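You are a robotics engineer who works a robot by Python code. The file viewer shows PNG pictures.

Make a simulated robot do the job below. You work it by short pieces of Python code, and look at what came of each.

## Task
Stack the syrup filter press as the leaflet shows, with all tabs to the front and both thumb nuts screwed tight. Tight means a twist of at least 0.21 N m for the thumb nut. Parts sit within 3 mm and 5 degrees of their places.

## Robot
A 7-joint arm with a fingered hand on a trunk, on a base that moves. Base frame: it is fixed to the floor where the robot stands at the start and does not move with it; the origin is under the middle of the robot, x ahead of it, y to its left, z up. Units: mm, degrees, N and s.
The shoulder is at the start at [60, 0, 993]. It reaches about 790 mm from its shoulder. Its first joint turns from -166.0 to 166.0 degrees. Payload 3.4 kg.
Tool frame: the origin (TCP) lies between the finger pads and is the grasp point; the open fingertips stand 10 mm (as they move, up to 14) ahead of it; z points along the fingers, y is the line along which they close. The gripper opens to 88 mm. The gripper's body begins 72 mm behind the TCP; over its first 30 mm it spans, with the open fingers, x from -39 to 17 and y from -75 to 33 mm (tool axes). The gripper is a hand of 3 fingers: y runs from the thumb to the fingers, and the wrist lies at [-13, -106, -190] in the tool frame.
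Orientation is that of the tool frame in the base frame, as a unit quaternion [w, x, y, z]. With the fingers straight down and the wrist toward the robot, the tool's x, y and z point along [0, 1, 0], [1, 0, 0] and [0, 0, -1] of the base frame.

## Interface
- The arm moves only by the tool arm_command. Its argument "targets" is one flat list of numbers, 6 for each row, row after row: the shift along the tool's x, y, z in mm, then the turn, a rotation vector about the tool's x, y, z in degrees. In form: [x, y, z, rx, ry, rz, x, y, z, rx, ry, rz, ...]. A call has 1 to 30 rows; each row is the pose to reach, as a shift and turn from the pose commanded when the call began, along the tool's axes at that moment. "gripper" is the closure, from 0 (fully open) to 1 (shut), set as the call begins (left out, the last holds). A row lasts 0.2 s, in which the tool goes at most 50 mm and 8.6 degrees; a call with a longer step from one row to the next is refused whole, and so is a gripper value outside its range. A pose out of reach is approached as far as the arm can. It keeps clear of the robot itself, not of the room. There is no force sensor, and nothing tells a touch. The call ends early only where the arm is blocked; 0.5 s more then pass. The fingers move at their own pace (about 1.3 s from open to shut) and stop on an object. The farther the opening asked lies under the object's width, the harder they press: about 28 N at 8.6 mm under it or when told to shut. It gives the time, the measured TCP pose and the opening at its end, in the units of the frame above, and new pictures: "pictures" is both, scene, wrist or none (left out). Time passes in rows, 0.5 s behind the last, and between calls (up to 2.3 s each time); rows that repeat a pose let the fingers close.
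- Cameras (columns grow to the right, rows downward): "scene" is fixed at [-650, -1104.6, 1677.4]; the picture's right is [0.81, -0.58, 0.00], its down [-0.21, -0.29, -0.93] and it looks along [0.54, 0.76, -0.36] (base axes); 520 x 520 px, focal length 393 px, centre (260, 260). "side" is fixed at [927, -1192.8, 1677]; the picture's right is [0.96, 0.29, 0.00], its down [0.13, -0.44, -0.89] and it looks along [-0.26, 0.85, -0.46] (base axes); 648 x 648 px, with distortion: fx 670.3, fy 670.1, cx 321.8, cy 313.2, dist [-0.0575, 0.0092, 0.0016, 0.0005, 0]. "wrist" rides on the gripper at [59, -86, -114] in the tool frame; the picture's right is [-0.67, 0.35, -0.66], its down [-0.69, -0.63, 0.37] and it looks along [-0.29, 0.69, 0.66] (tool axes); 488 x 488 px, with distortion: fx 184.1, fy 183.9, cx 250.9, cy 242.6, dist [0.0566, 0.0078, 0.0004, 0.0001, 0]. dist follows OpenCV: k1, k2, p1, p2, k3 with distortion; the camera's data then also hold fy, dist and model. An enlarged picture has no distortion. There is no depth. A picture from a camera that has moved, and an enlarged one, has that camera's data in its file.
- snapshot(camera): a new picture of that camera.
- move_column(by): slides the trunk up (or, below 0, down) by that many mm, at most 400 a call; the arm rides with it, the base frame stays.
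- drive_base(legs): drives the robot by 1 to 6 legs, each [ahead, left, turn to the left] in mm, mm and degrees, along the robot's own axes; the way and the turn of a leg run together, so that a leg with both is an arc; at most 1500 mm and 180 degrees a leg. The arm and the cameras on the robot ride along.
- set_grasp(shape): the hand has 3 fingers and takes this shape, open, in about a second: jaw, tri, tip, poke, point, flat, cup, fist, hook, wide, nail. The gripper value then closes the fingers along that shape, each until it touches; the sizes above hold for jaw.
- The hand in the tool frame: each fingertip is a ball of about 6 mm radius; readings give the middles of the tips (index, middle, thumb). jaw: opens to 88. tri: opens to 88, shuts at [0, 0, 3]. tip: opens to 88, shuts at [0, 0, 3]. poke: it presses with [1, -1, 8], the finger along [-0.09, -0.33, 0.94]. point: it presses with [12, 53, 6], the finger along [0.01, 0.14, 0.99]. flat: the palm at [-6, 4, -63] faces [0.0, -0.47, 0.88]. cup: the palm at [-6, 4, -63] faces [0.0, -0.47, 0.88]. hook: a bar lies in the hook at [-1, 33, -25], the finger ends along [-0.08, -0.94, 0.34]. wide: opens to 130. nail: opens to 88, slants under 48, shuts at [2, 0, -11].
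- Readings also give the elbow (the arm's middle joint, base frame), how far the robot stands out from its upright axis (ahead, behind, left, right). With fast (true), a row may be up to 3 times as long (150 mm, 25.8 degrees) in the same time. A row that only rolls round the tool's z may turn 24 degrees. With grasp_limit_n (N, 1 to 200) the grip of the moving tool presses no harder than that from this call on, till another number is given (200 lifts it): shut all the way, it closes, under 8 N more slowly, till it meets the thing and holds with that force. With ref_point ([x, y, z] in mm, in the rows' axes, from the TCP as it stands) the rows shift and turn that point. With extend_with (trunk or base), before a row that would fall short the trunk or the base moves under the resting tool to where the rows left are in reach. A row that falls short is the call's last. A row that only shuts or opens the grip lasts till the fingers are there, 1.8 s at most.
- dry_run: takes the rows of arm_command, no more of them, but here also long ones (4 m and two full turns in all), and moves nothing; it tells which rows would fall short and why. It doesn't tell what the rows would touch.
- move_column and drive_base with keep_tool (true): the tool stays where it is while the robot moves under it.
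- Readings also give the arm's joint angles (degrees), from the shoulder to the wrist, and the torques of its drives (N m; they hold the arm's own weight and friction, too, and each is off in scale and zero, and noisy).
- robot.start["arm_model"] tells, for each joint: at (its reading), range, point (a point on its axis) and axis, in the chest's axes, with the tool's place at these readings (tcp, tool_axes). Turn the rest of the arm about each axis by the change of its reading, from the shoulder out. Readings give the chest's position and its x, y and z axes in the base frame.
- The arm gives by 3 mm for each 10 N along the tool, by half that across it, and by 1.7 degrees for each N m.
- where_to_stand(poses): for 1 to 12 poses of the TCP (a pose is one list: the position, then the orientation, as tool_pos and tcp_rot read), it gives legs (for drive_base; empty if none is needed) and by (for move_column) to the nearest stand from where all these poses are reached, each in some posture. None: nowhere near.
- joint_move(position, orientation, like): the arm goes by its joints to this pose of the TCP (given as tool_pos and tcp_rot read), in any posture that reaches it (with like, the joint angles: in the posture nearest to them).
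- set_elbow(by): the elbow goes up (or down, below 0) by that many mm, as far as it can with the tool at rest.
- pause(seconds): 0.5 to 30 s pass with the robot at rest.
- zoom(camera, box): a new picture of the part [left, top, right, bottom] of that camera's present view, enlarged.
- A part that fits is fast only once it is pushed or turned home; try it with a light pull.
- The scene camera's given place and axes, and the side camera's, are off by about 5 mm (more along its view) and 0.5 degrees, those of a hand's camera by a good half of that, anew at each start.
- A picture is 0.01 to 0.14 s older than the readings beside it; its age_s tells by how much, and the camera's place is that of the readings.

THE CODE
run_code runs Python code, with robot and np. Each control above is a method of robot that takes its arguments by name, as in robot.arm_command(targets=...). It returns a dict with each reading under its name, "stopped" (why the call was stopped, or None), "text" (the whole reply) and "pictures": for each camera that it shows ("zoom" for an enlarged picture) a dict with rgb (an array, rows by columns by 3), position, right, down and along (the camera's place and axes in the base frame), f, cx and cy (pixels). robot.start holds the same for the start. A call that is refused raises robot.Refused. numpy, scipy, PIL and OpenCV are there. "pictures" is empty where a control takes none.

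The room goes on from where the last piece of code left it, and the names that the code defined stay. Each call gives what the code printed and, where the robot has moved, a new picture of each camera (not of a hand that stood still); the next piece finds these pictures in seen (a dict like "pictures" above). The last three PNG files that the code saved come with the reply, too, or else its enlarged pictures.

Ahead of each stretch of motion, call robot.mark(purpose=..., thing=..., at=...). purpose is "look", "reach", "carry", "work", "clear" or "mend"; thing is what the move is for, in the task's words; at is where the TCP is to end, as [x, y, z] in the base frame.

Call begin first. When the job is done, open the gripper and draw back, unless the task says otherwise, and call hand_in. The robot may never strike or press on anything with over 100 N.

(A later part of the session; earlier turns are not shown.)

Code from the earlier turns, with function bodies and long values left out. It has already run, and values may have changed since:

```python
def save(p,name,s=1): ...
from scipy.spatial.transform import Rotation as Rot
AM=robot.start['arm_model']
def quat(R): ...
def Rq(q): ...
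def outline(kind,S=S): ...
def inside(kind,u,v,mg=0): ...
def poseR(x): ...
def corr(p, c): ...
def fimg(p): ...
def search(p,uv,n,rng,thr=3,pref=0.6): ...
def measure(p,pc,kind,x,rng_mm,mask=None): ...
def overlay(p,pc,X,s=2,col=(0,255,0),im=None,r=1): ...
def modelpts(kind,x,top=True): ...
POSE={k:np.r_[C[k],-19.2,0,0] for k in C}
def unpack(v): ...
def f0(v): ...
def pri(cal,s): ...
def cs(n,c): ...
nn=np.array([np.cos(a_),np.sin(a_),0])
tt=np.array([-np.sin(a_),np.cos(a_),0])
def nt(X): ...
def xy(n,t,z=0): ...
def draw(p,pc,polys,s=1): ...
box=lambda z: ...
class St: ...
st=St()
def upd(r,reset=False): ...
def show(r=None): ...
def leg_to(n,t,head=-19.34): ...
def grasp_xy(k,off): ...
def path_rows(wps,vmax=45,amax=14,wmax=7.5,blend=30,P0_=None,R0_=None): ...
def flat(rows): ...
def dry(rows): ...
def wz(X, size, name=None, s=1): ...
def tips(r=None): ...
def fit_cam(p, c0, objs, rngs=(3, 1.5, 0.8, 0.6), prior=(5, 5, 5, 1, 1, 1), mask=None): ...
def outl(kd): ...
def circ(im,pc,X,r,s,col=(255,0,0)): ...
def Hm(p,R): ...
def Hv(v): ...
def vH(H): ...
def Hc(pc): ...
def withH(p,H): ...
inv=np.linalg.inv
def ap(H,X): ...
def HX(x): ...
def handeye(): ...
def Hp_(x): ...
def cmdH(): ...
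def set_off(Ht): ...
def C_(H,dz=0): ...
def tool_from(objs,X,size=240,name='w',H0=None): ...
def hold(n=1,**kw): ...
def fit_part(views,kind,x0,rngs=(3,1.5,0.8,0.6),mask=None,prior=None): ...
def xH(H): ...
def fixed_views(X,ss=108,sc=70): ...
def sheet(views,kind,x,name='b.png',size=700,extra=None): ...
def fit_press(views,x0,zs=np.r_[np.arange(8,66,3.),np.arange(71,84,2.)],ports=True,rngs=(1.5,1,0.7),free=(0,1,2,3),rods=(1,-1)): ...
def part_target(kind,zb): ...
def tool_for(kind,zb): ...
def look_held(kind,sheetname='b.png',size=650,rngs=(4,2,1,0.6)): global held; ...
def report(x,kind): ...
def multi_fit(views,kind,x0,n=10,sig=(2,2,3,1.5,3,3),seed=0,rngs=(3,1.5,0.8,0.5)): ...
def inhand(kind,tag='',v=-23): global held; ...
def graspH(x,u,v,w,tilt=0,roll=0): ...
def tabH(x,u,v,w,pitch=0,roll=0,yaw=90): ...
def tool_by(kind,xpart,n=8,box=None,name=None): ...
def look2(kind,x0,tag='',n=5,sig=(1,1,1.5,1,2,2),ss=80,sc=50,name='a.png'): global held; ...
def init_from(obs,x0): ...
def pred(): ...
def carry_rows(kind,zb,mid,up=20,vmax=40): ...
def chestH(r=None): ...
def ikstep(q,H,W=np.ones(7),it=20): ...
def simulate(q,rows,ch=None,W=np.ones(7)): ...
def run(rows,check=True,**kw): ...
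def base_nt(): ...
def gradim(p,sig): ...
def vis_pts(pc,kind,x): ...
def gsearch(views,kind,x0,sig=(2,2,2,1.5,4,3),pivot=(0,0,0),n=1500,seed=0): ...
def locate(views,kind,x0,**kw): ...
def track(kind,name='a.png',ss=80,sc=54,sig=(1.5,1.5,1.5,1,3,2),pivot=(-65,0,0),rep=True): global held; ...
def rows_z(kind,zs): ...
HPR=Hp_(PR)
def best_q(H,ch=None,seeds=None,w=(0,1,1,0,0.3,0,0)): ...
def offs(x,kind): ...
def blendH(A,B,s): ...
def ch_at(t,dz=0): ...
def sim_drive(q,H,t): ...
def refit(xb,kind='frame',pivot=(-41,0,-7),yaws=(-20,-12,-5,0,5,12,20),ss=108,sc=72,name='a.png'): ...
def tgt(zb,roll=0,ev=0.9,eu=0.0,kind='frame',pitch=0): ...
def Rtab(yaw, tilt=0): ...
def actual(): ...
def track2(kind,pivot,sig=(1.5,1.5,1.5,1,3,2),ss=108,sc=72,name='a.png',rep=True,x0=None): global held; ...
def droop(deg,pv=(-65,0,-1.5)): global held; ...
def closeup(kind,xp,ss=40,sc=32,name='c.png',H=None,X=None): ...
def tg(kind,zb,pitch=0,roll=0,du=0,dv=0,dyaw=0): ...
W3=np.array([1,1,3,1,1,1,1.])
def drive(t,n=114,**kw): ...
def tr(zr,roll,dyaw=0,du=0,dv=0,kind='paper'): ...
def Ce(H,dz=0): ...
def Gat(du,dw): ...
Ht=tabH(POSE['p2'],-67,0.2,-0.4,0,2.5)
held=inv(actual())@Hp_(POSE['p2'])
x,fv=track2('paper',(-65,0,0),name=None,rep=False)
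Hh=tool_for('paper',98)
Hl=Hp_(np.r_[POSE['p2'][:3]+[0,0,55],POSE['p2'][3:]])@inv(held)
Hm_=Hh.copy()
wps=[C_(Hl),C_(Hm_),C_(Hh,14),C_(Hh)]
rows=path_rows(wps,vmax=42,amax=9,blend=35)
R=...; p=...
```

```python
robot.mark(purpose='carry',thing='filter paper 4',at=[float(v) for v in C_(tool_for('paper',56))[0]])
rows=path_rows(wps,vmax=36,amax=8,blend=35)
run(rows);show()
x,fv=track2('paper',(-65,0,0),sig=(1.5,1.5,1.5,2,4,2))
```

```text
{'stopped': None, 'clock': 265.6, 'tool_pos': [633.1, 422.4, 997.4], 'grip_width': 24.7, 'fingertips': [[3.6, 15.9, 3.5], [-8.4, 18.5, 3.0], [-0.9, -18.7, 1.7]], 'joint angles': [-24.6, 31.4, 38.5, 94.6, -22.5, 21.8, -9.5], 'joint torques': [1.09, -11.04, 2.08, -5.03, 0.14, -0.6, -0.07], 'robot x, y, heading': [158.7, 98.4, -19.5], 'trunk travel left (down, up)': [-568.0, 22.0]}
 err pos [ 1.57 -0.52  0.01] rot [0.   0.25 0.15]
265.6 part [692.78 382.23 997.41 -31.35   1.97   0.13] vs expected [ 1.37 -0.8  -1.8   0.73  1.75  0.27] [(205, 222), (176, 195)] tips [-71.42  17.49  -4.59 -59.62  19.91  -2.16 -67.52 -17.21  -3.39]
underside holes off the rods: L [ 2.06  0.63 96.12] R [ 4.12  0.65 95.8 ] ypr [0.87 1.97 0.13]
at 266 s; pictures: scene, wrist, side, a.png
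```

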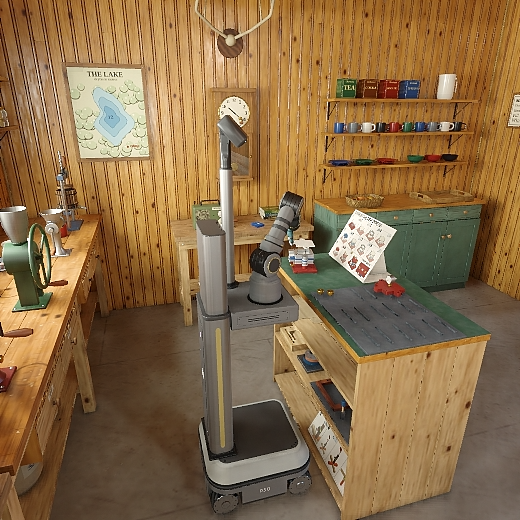

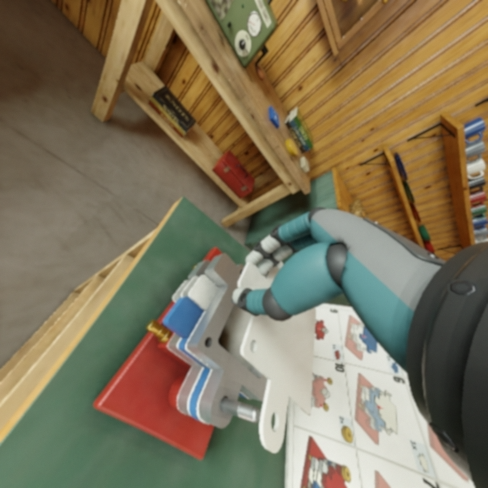

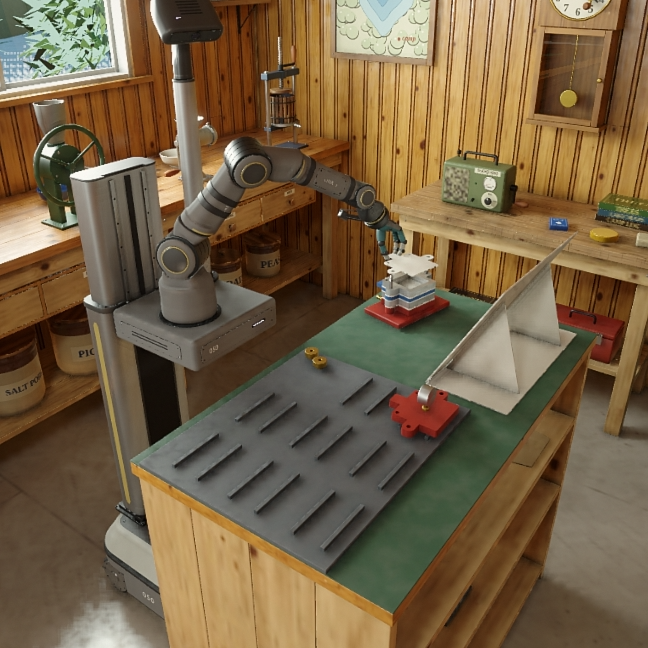

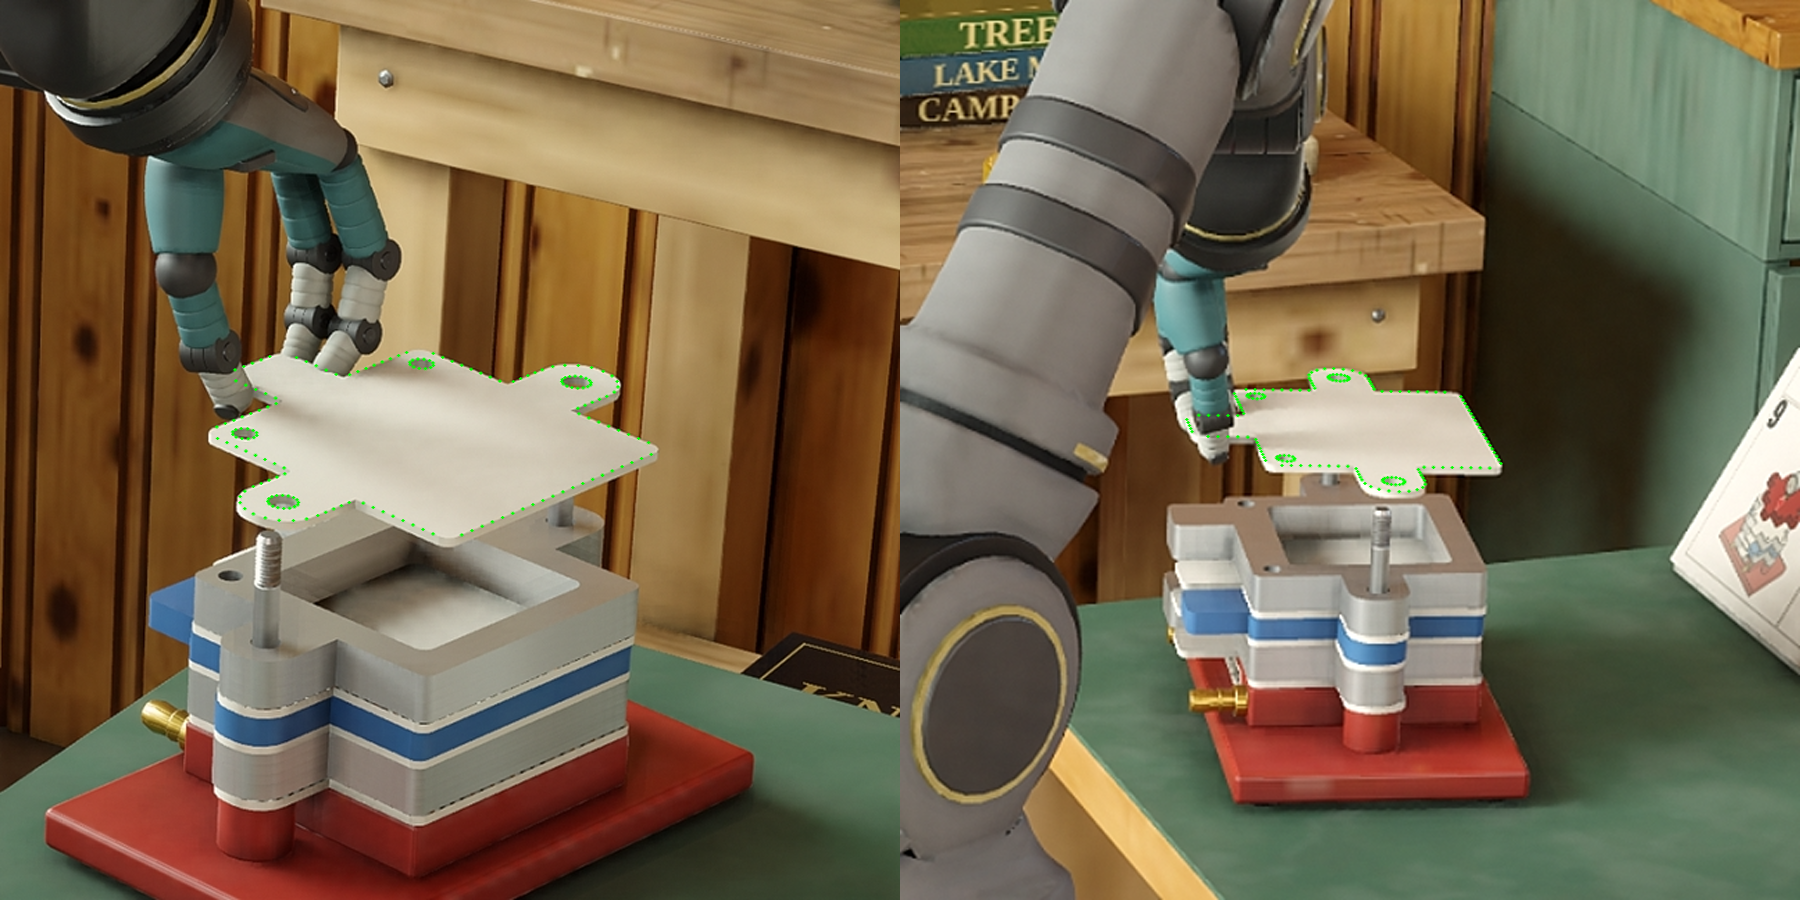

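```python
rows=[tg('paper',92.5,2,du=-0.3),tg('paper',89,2,du=-0.3)]
run(rows);show()
x,fv=track2('paper',(-65,0,0),sig=(1,1,1,1,2,1))
```

```text
{'stopped': None, 'clock': 266.4, 'tool_pos': [630.1, 424.6, 989.9], 'grip_width': 24.7, 'fingertips': [[5.3, 16.2, 2.4], [-8.4, 18.5, 3.0], [-0.9, -18.7, 1.7]], 'joint angles': [-26.6, 31.4, 36.6, 95.3, -23.4, 20.6, -7.3], 'joint torques': [0.78, -10.65, 1.99, -5.13, 0.05, -0.57, -0.04], 'robot x, y, heading': [158.7, 98.4, -19.5], 'trunk travel left (down, up)': [-568.0, 22.0]}
 err pos [ 1.21 -0.46 -0.57] rot [0.04 0.18 0.21]
266.4 part [689.51 383.86 990.74 -32.03   2.07   0.08] vs expected [0.26 0.25 0.82 0.14 0.11 0.01] [(212, 221), (172, 195)] tips [-73.28  17.59  -4.72 -59.63  19.7   -3.1  -67.61 -17.41  -4.34]
underside holes off the rods: L [-0.78  0.28 89.38] R [-0.31  0.28 89.2 ] ypr [0.2  2.07 0.08]
at 266 s; pictures: scene, wrist, side, a.png
```

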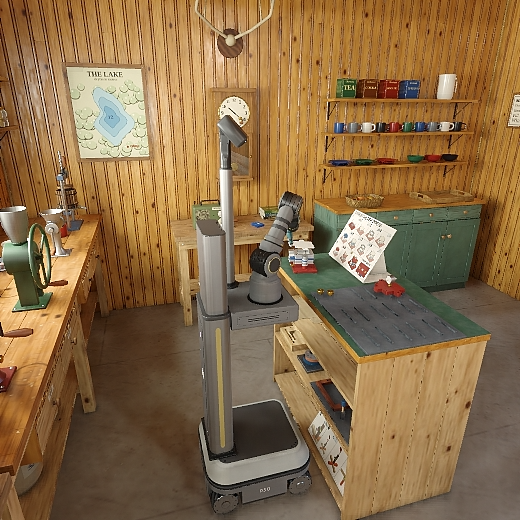

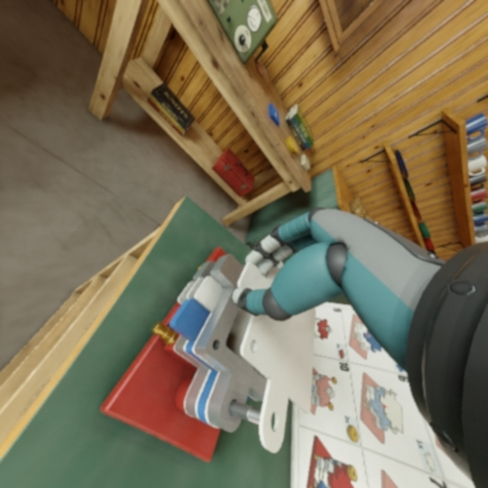

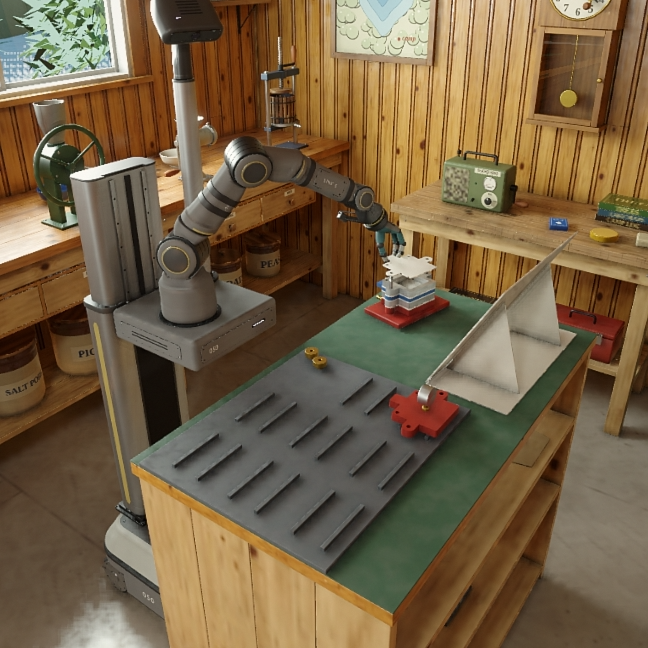

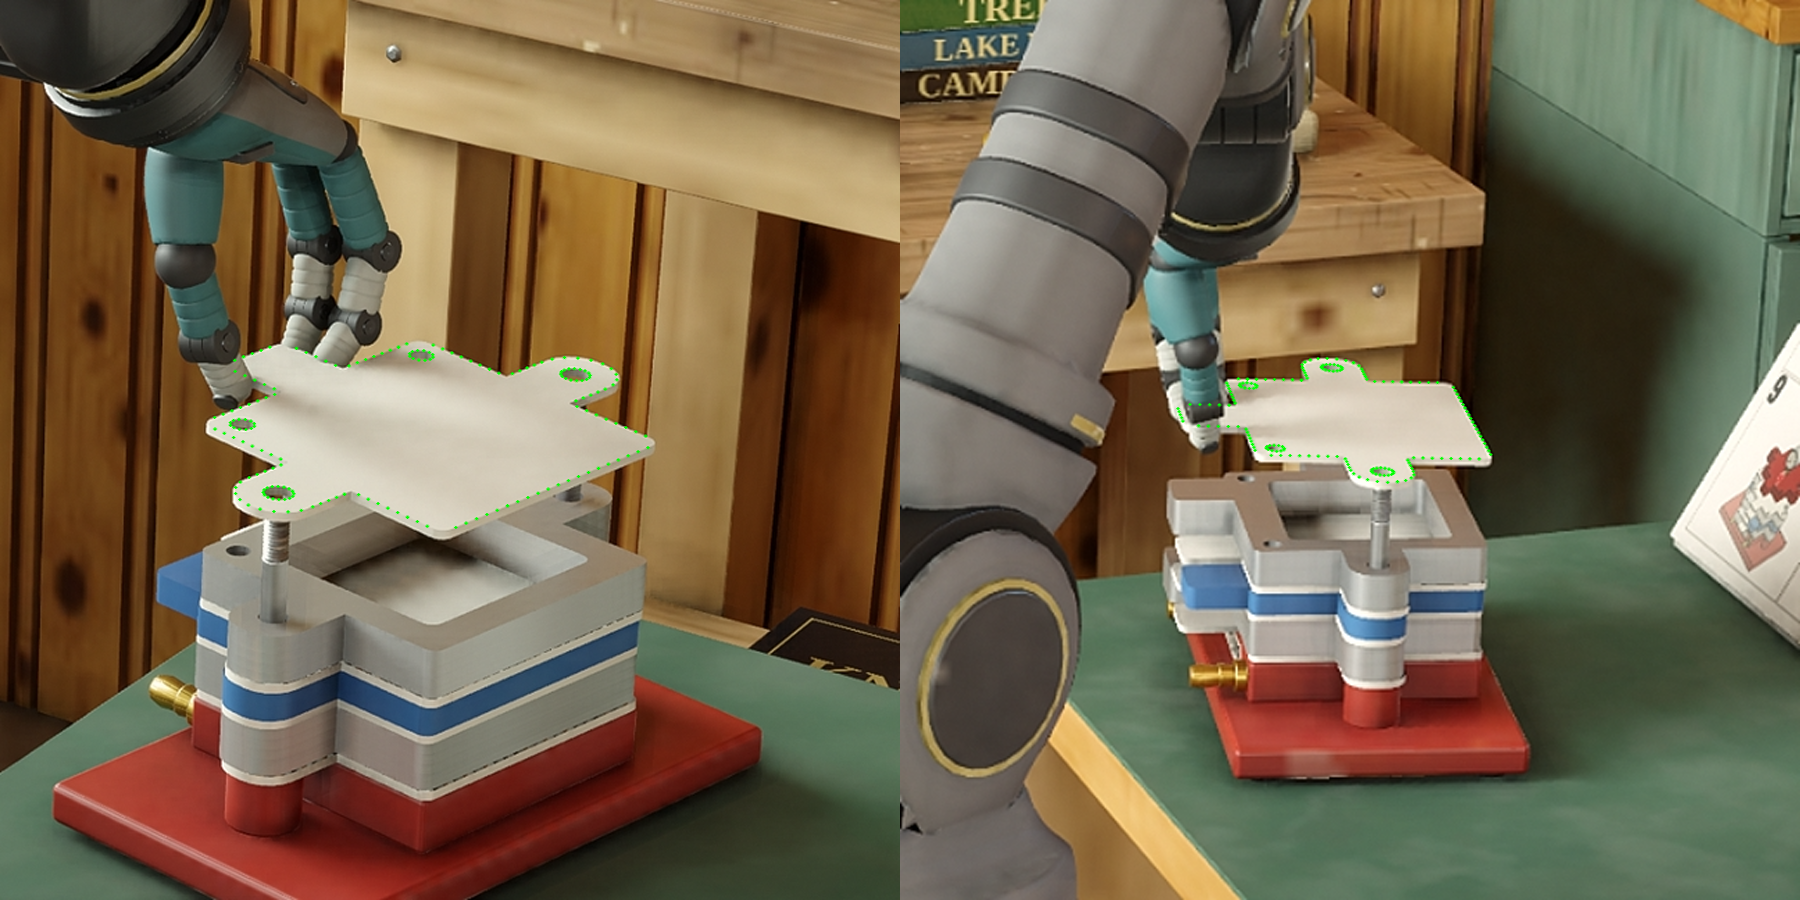

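```python
rows=[tg('paper',z,2,du=-0.3) for z in (86,83,80)]
run(rows);show()
x,fv=track2('paper',(-65,0,0),sig=(1,1,1,1,3,2))
```

```text
{'stopped': None, 'clock': 267.4, 'tool_pos': [629.1, 424.7, 982.3], 'grip_width': 24.9, 'fingertips': [[5.8, 16.8, 3.9], [-8.4, 18.5, 3.0], [-0.1, -18.4, 1.4]], 'joint angles': [-28.1, 31.8, 34.7, 95.8, -24.3, 19.3, -5.8], 'joint torques': [0.48, -10.23, 1.92, -4.95, -0.01, -0.68, 0.06], 'robot x, y, heading': [158.7, 98.4, -19.5], 'trunk travel left (down, up)': [-568.0, 22.0]}
 err pos [ 0.02 -0.2   1.2 ] rot [ 0.03  0.11 -0.11]
267.4 part [688.15 384.4  988.17 -32.43  -3.15   0.17] vs expected [-0.02  0.95  4.87  0.11 -5.08  0.14] [(209, 227), (174, 198)] tips [-73.5   17.59  -4.66 -59.37  19.01  -2.74 -68.32 -17.77  -2.92]
underside holes off the rods: L [-1.47  0.02 86.93] R [-1.94  0.02 86.52] ypr [-0.2  -3.15  0.17]
at 267 s; pictures: scene, wrist, side, a.png
```

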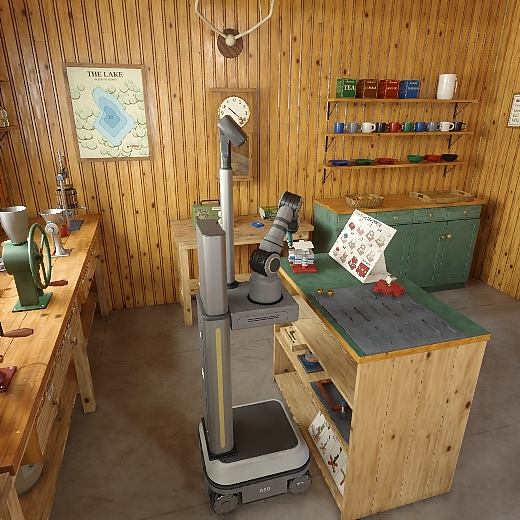

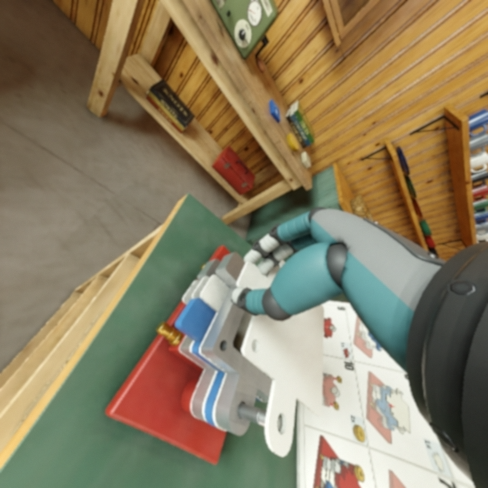

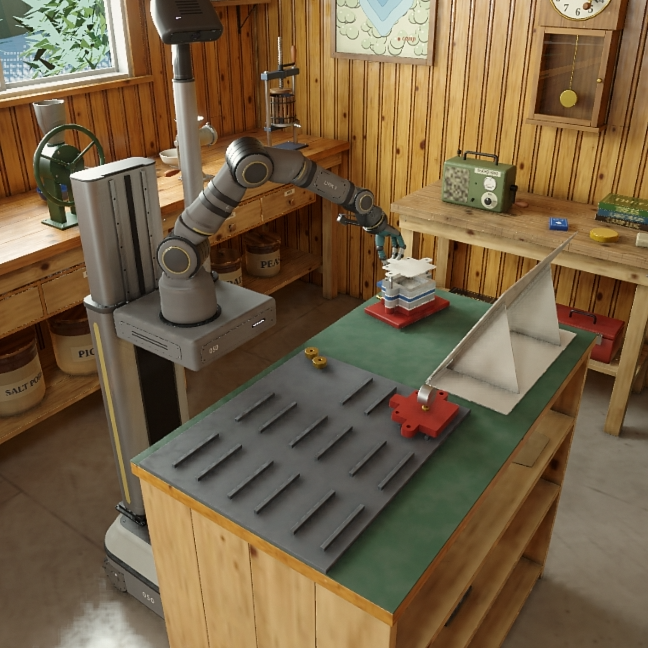

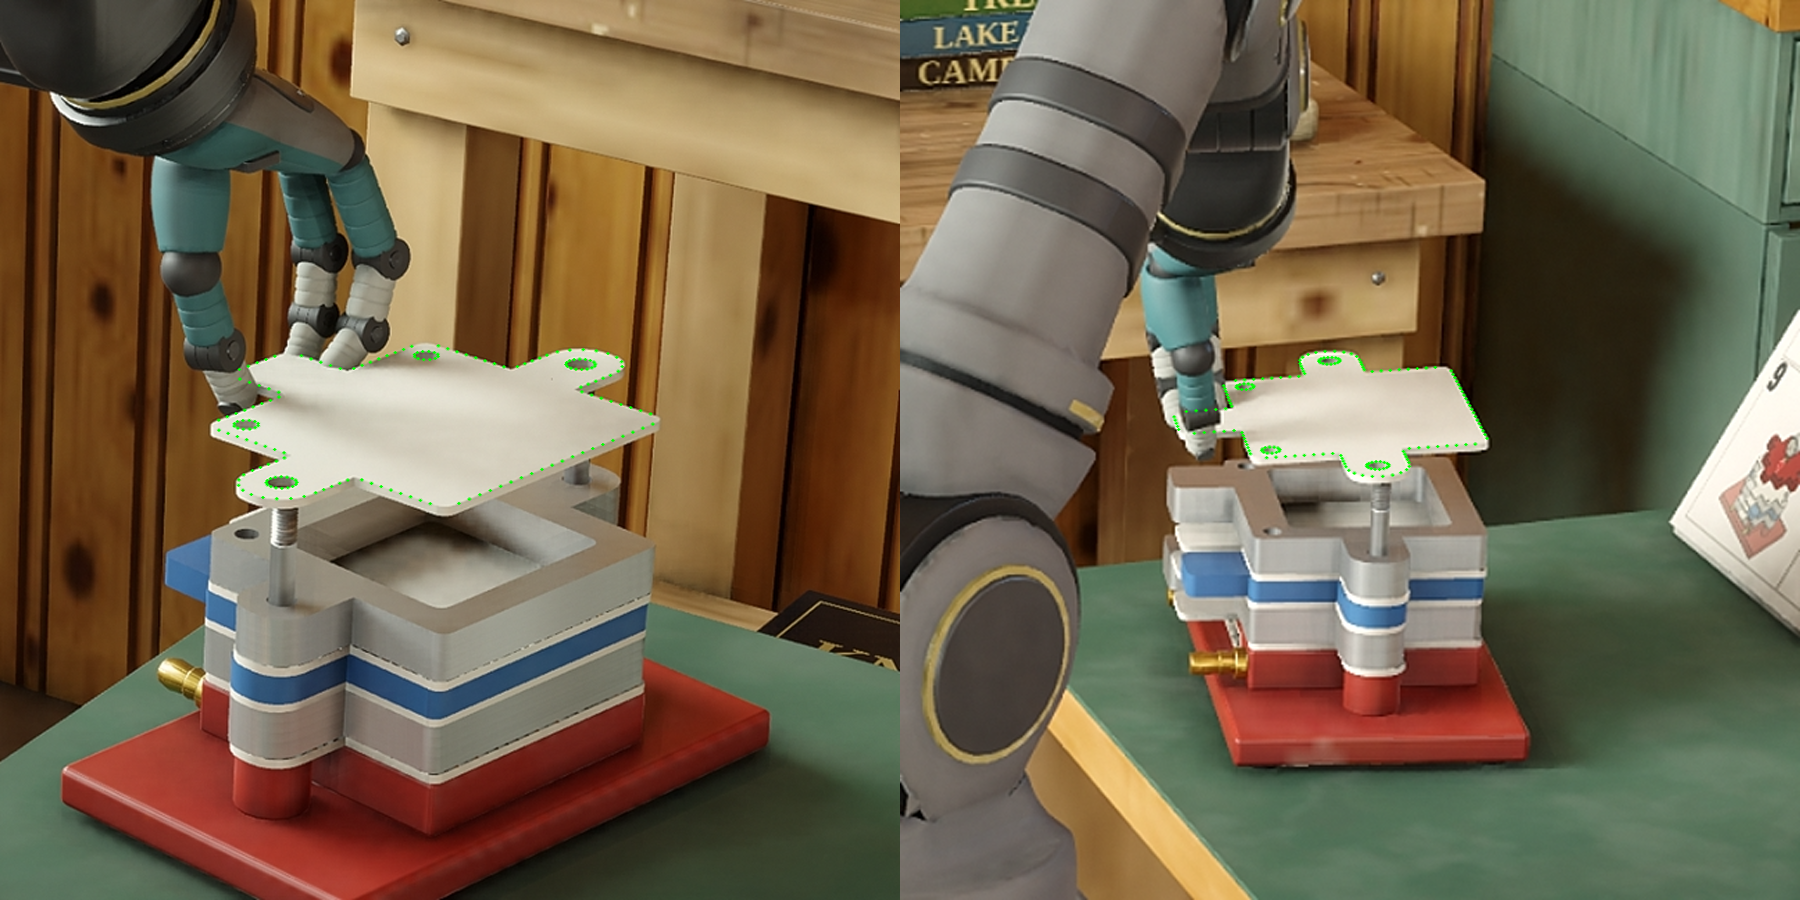

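```python
uu=HPR[:3,0];vv=HPR[:3,1]
run([(st.cp+uu*1.0,st.cR.copy()),(st.cp+uu*1.8,st.cR.copy())]);show()
x,fv=track2('paper',(-65,0,0),sig=(1,1,1,1,4,2))
```

```text
{'stopped': None, 'clock': 268.0, 'tool_pos': [631.7, 423.5, 981.3], 'grip_width': 24.6, 'fingertips': [[5.5, 16.9, 3.2], [-8.6, 17.9, 1.9], [-0.1, -18.4, 1.4]], 'joint angles': [-27.9, 32.0, 34.8, 95.7, -24.3, 19.3, -6.1], 'joint torques': [0.78, -10.28, 2.31, -5.46, 0.24, -0.52, -0.01], 'robot x, y, heading': [158.7, 98.4, -19.5], 'trunk travel left (down, up)': [-568.0, 22.0]}
 err pos [ 1.1  -0.44  0.2 ] rot [ 0.03  0.11 -0.11]
268.0 part [689.84 383.21 975.26 -32.25   8.44   4.97] vs expected [ -0.91   0.01 -11.91   0.18  11.58   4.79] [(194, 221), (169, 201)] tips [-71.9   17.74  -8.18 -58.65  18.84  -3.2  -67.36 -17.42  -3.25]
underside holes off the rods: L [ 0.63 -0.09 79.68] R [-1.15  0.42 68.03] ypr [-0.03  8.44  4.97]
at 268 s; pictures: scene, wrist, side, a.png
```

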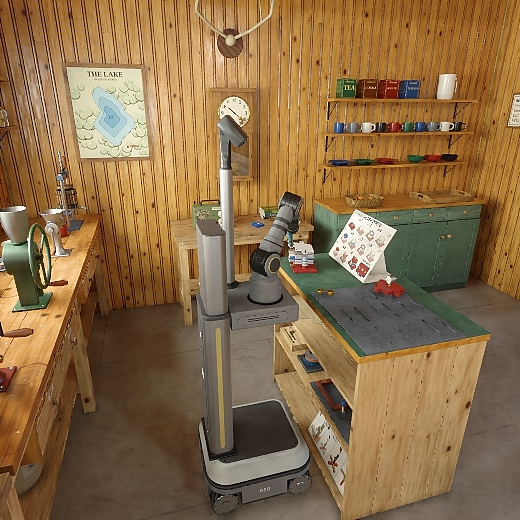

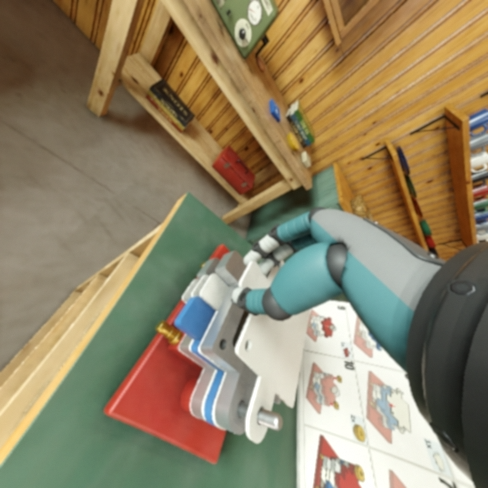

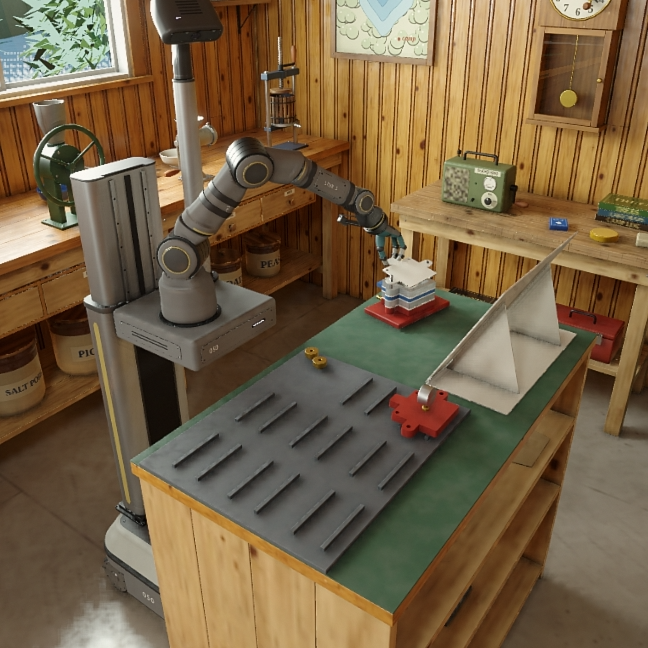

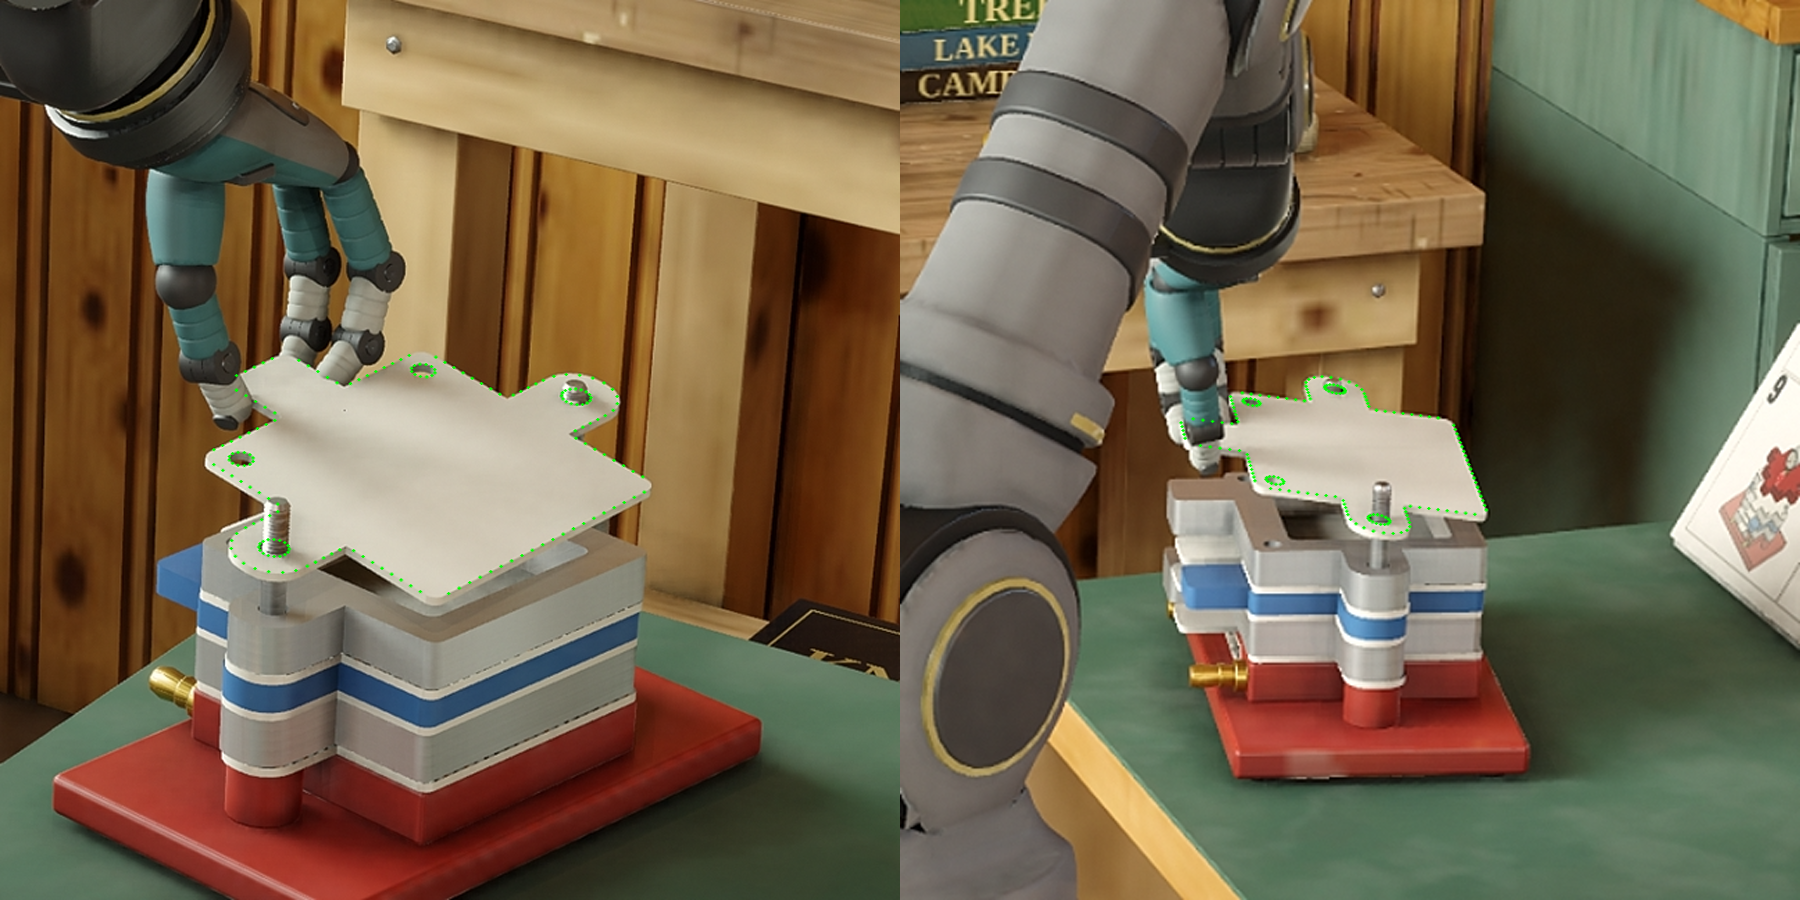

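```python
p0=st.cp.copy();R0=st.cR.copy()
R1=Rot.from_rotvec(uu*np.radians(-1.5)).as_matrix()@R0
run([(p0+[0,0,-z]+uu*0.3,R1) for z in (5,11,17,22,24)]);show()
x0=xH(part_target('paper',54)@Hm([0,0,0],Rot.from_euler('y',3,degrees=True).as_matrix()))
x,fv=track2('paper',(-65,0,0),sig=(1,1,2,1,4,3),x0=x0)
```

```text
{'stopped': None, 'clock': 270.2, 'tool_pos': [631.3, 422.7, 957.5], 'grip_width': 20.0, 'fingertips': [[5.0, 16.3, 3.3], [-8.8, 15.4, 2.9], [0.2, -17.2, 3.4]], 'joint angles': [-30.5, 34.5, 32.0, 95.4, -25.9, 18.1, -4.7], 'joint torques': [0.62, -10.43, 1.57, -4.08, 0.03, -0.13, -0.01], 'robot x, y, heading': [158.7, 98.4, -19.5], 'trunk travel left (down, up)': [-568.0, 22.0]}
 err pos [ 0.45 -1.08  0.4 ] rot [0.21 0.11 0.06]
270.2 part [689.51 383.51 959.18 -32.18   7.88   0.03] vs expected [-0.22  0.12  3.73  0.05  4.88  0.03] [(202, 216), (159, 192)] tips [-69.86  16.79 -13.86 -56.64  15.67  -9.96 -65.62 -16.78 -13.21]
underside holes off the rods: L [-0.72 -0.02 57.8 ] R [-0.62 -0.02 57.72] ypr [0.05 7.88 0.03]
at 270 s; pictures: scene, wrist, side, a.png
```

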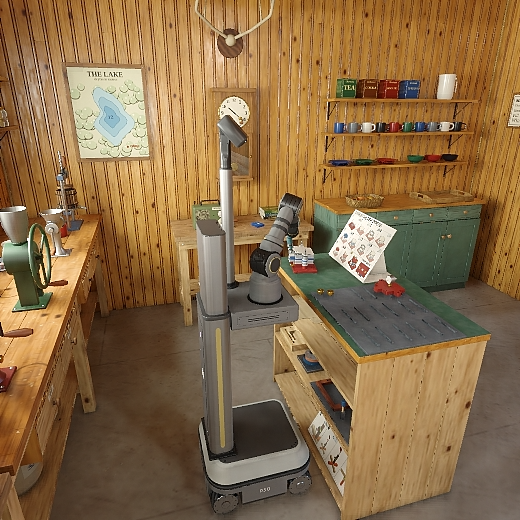

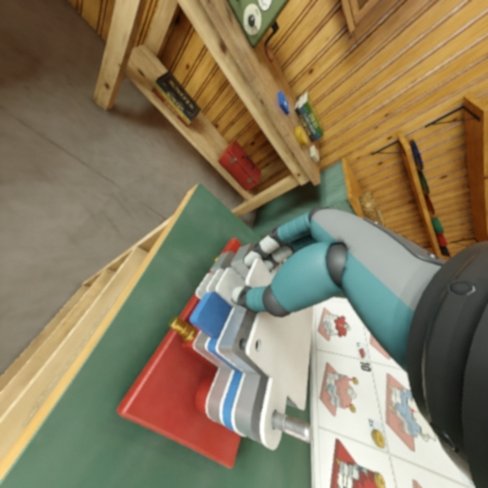

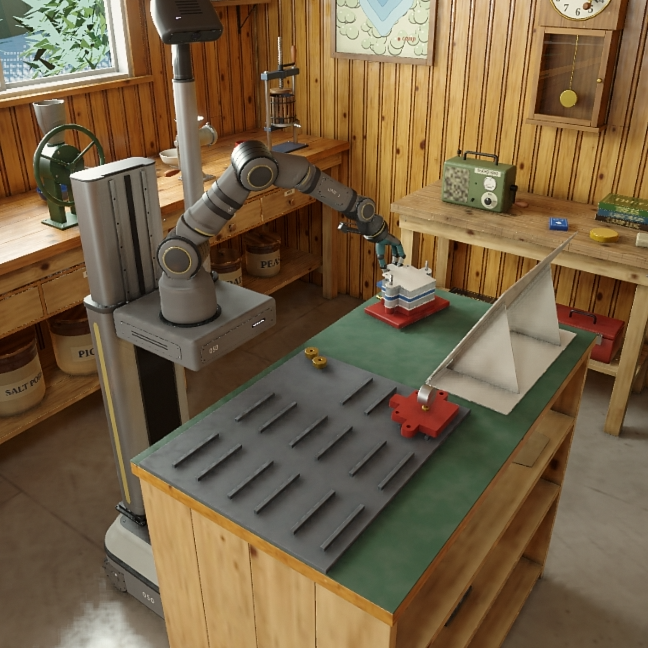

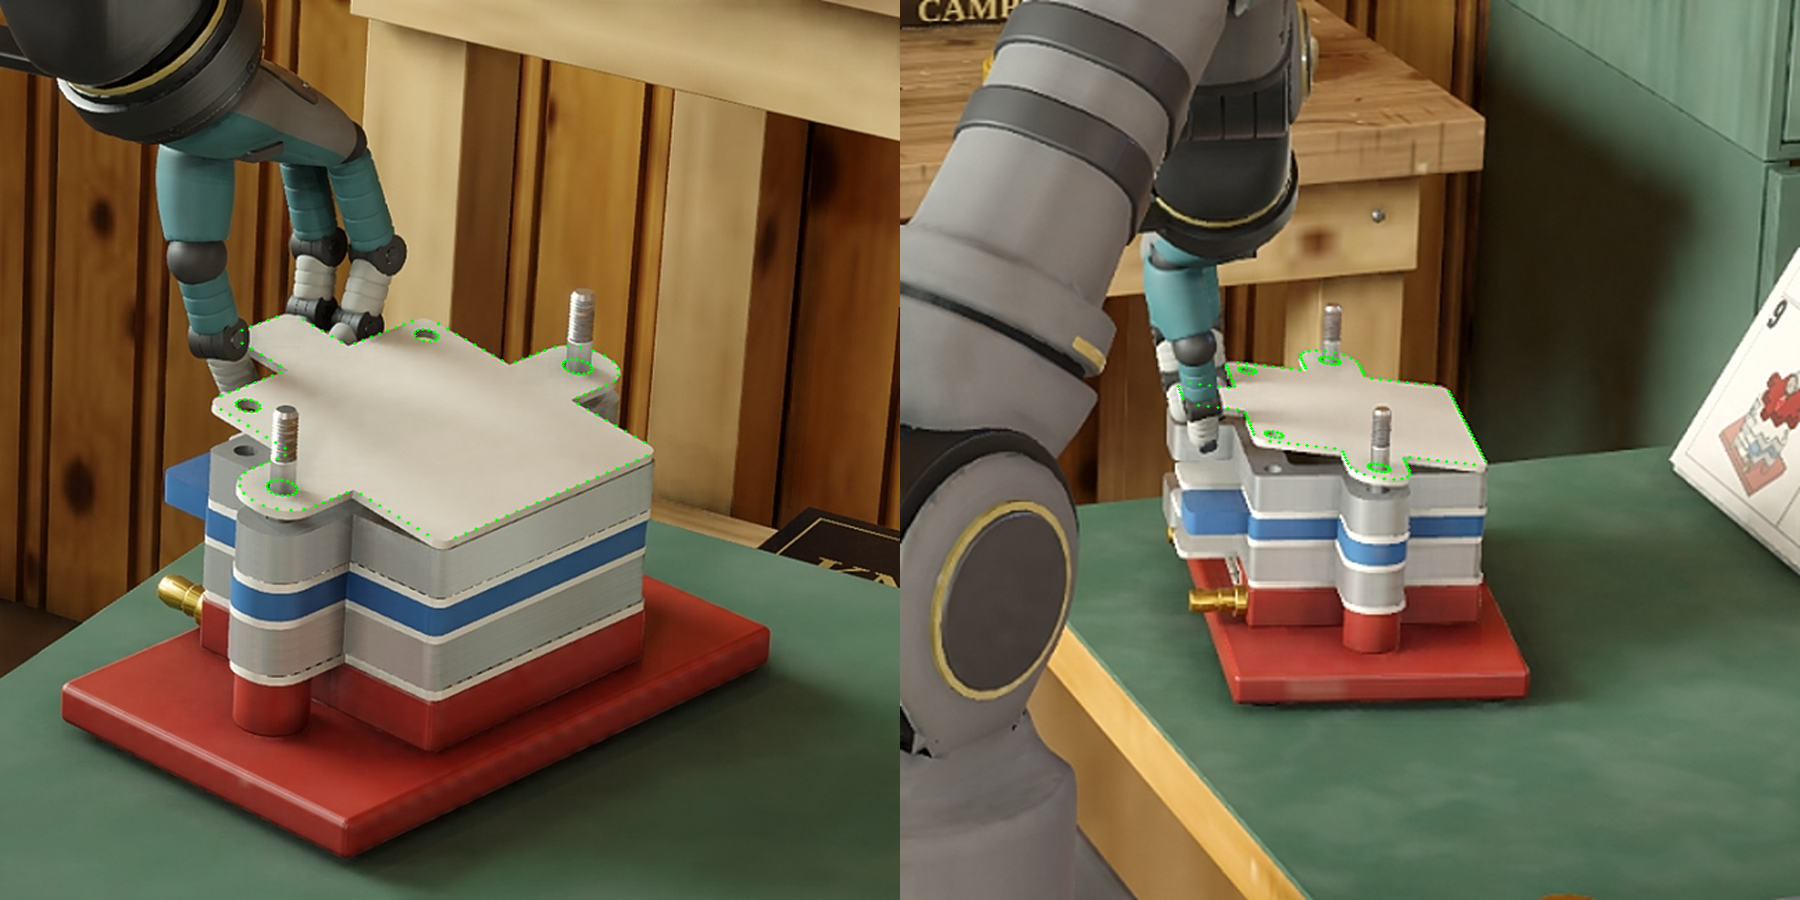

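```python
HR=Hp_(POSE['red'])
fvr=fixed_views(ap(HR,[0,0,20]),84,60)
xr,q=locate(fvr,'red',POSE['red'],sig=(1,1,1,1,.5,.5));print(xr,q)
def gauge_pts(c=(0,0,35.1),r=18,d=20):
    th=np.linspace(0,2*np.pi,48,endpoint=False)
    return np.vstack([np.c_[np.full(48,c[0]+s*d/2),c[1]+r*np.cos(th),c[2]+r*np.sin(th)] for s in(-1,1)])
fg=fixed_views(ap(HR,[0,0,26]),40,28)
ims=[]
for pc in fg:
    s=900/pc['rgb'].shape[0];ims.append(overlay(pc,pc,ap(HR,gauge_pts()),s))
save(np.hstack(ims),'g.png')
sheet(fvr,'red',xr,'a.png',900)
```

```text
[810.91 -94.42 895.56 -19.34  -0.01  -0.01] [(192, 209), (185, 192)]
at 270 s; pictures: g.png, a.png
```

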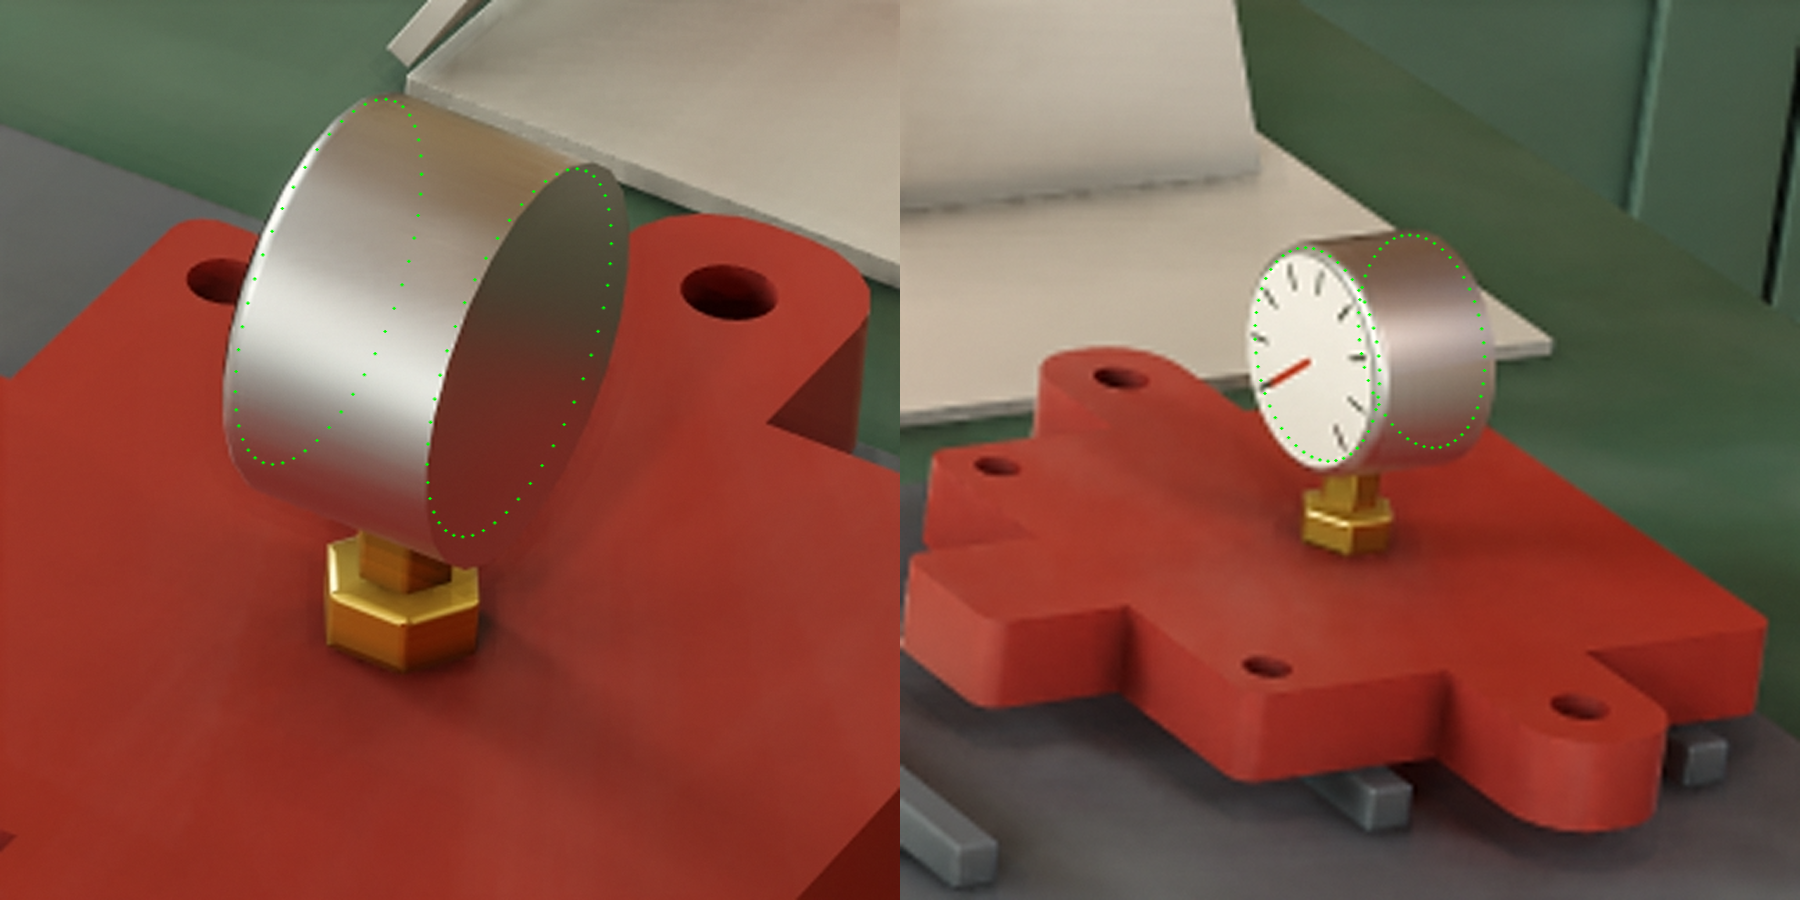

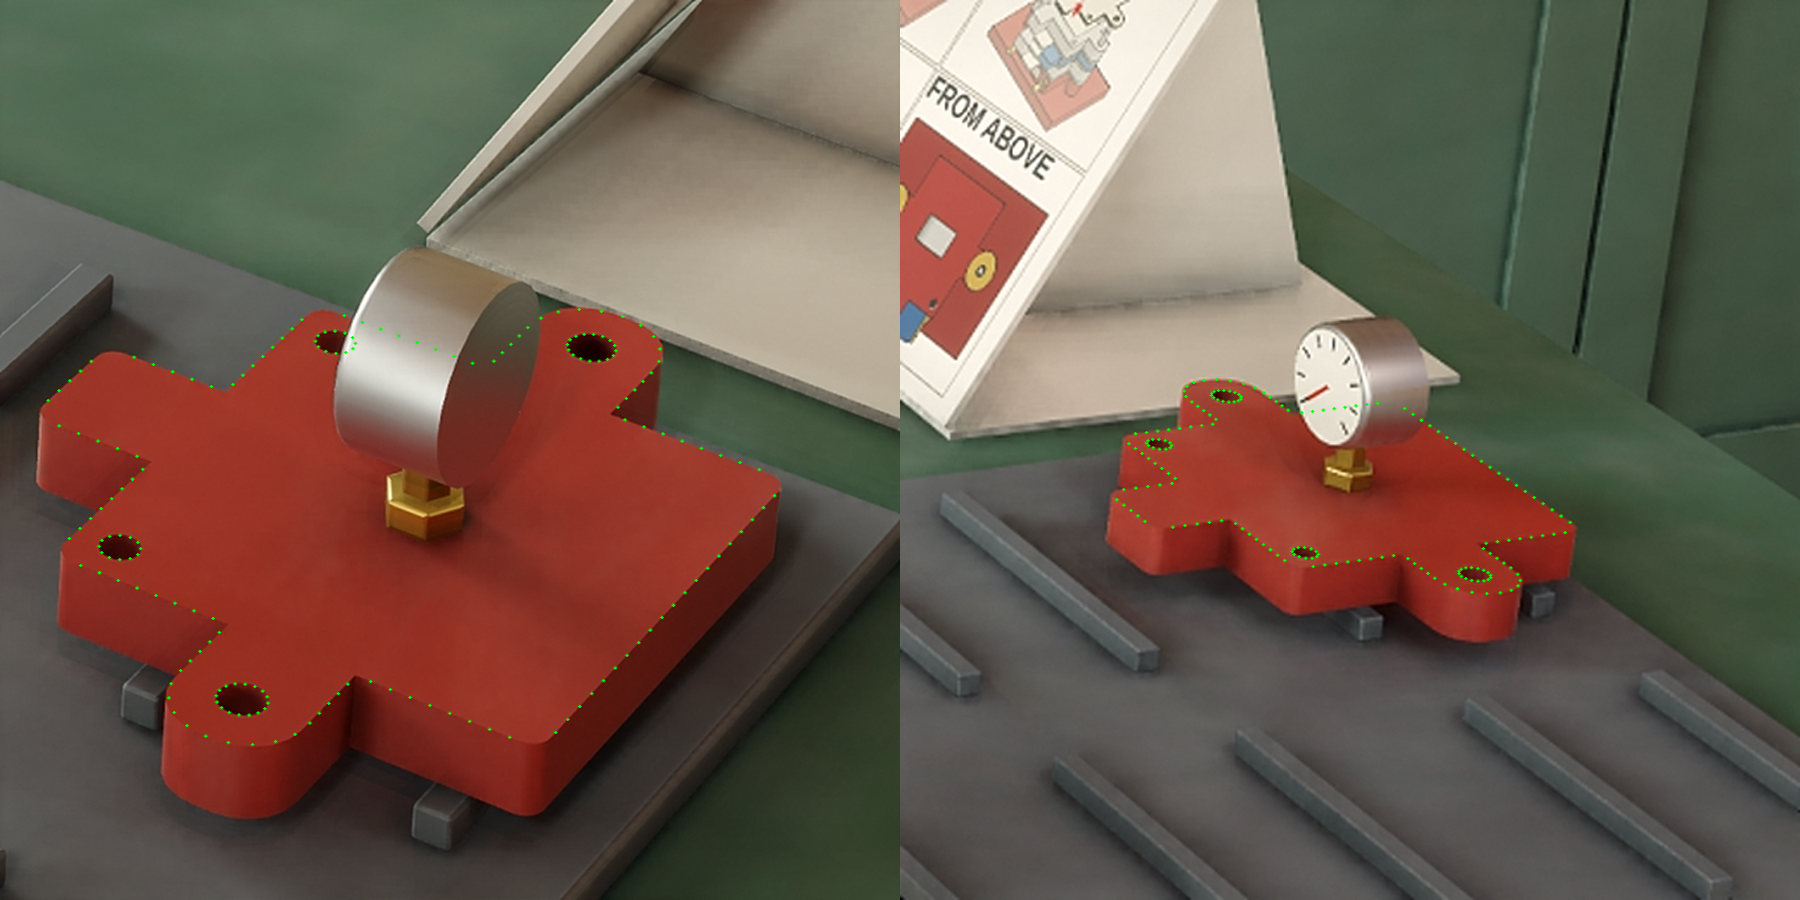

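```python
POSE['red']=np.array(xr)*[1,1,1,1,0,0];HR=Hp_(POSE['red'])
GC=(0.3,0,34.2)
ims=[]
for pc in fg:
    s=900/pc['rgb'].shape[0];ims.append(overlay(pc,pc,ap(HR,gauge_pts(GC,19,20)),s))
save(np.hstack(ims),'g.png')
for pit in (-20,-24,-28):
    Hg=tabH(POSE['red'],-2.2,0,GC[2]-8,pit,0)
    print(pit,'toolz',inv(HR)[:3,:3]@Hg[:3,2],'wrist dist',np.linalg.norm(ap(Hg,[-13,-106,-190])-ap(chestH(),[60,0,0])),'tips',ap(inv(HR)@Hg,[[5,24,3],[-9,24,3],[0,-24,3]]).ravel())
Hg=tabH(POSE['red'],-2.2,0,GC[2]-8,-24,0)
print(ap(chestH(),[60,0,0]), AM if 'AM' in globals() else None)
```

```text
-20 toolz [ 0.34  0.   -0.94] wrist dist 572.8922023165417 tips [ -5.87  24.    21.67   7.28  24.    26.46  -1.17 -24.    23.38]
-24 toolz [ 0.41  0.   -0.91] wrist dist 560.3108552568679 tips [ -5.55  24.    21.43   7.24  24.    27.12  -0.98 -24.    23.46]
-28 toolz [ 0.47  0.   -0.88] wrist dist 548.0762766820026 tips [ -5.21  24.    21.2    7.15  24.    27.78  -0.79 -24.    23.55]
[ 213.18   83.03 1094.52] {'at': [46.67, -10.2, -15.68, 100.42, 31.01, 73.15, -67.41], 'range': [[-164.0, 164.0], [-84.0, 118.0], [-147.0, 147.0], [2.0, 147.0], [-164.0, 164.0], [-115.0, 115.0], [-172.0, 172.0]], 'point': [[60.6, -0.2, -153.2], [60.7, -0.2, 0.3], [51.3, 9.8, 77.2], [44.8, 3.3, 262.4], [90.1, -85.6, 295.6], [189.0, -272.2, 293.3], [231.1, -272.2, 237.4]], 'axis': [[-0.0007, 0.0002, -1.0], [0.7274, 0.6862, -0.0004], [-0.1208, 0.1286, 0.9843], [0.8829, 0.4672, 0.0473], [0.4681, -0.8836, -0.0108], [0.7377, 0.3841, 0.5552], [0.6012, 0.0001, -0.7991]], 'slides': [False, False, False, False, False, False, False], 'tcp': [294.7, -259.5, 103.4], 'tool_axes': [[0.0, 1.0, 0.0002], [1.0, 0.0, -0.0007], [-0.0007, 0.0002, -1.0]]}
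at 270 s; pictures: g.png
```

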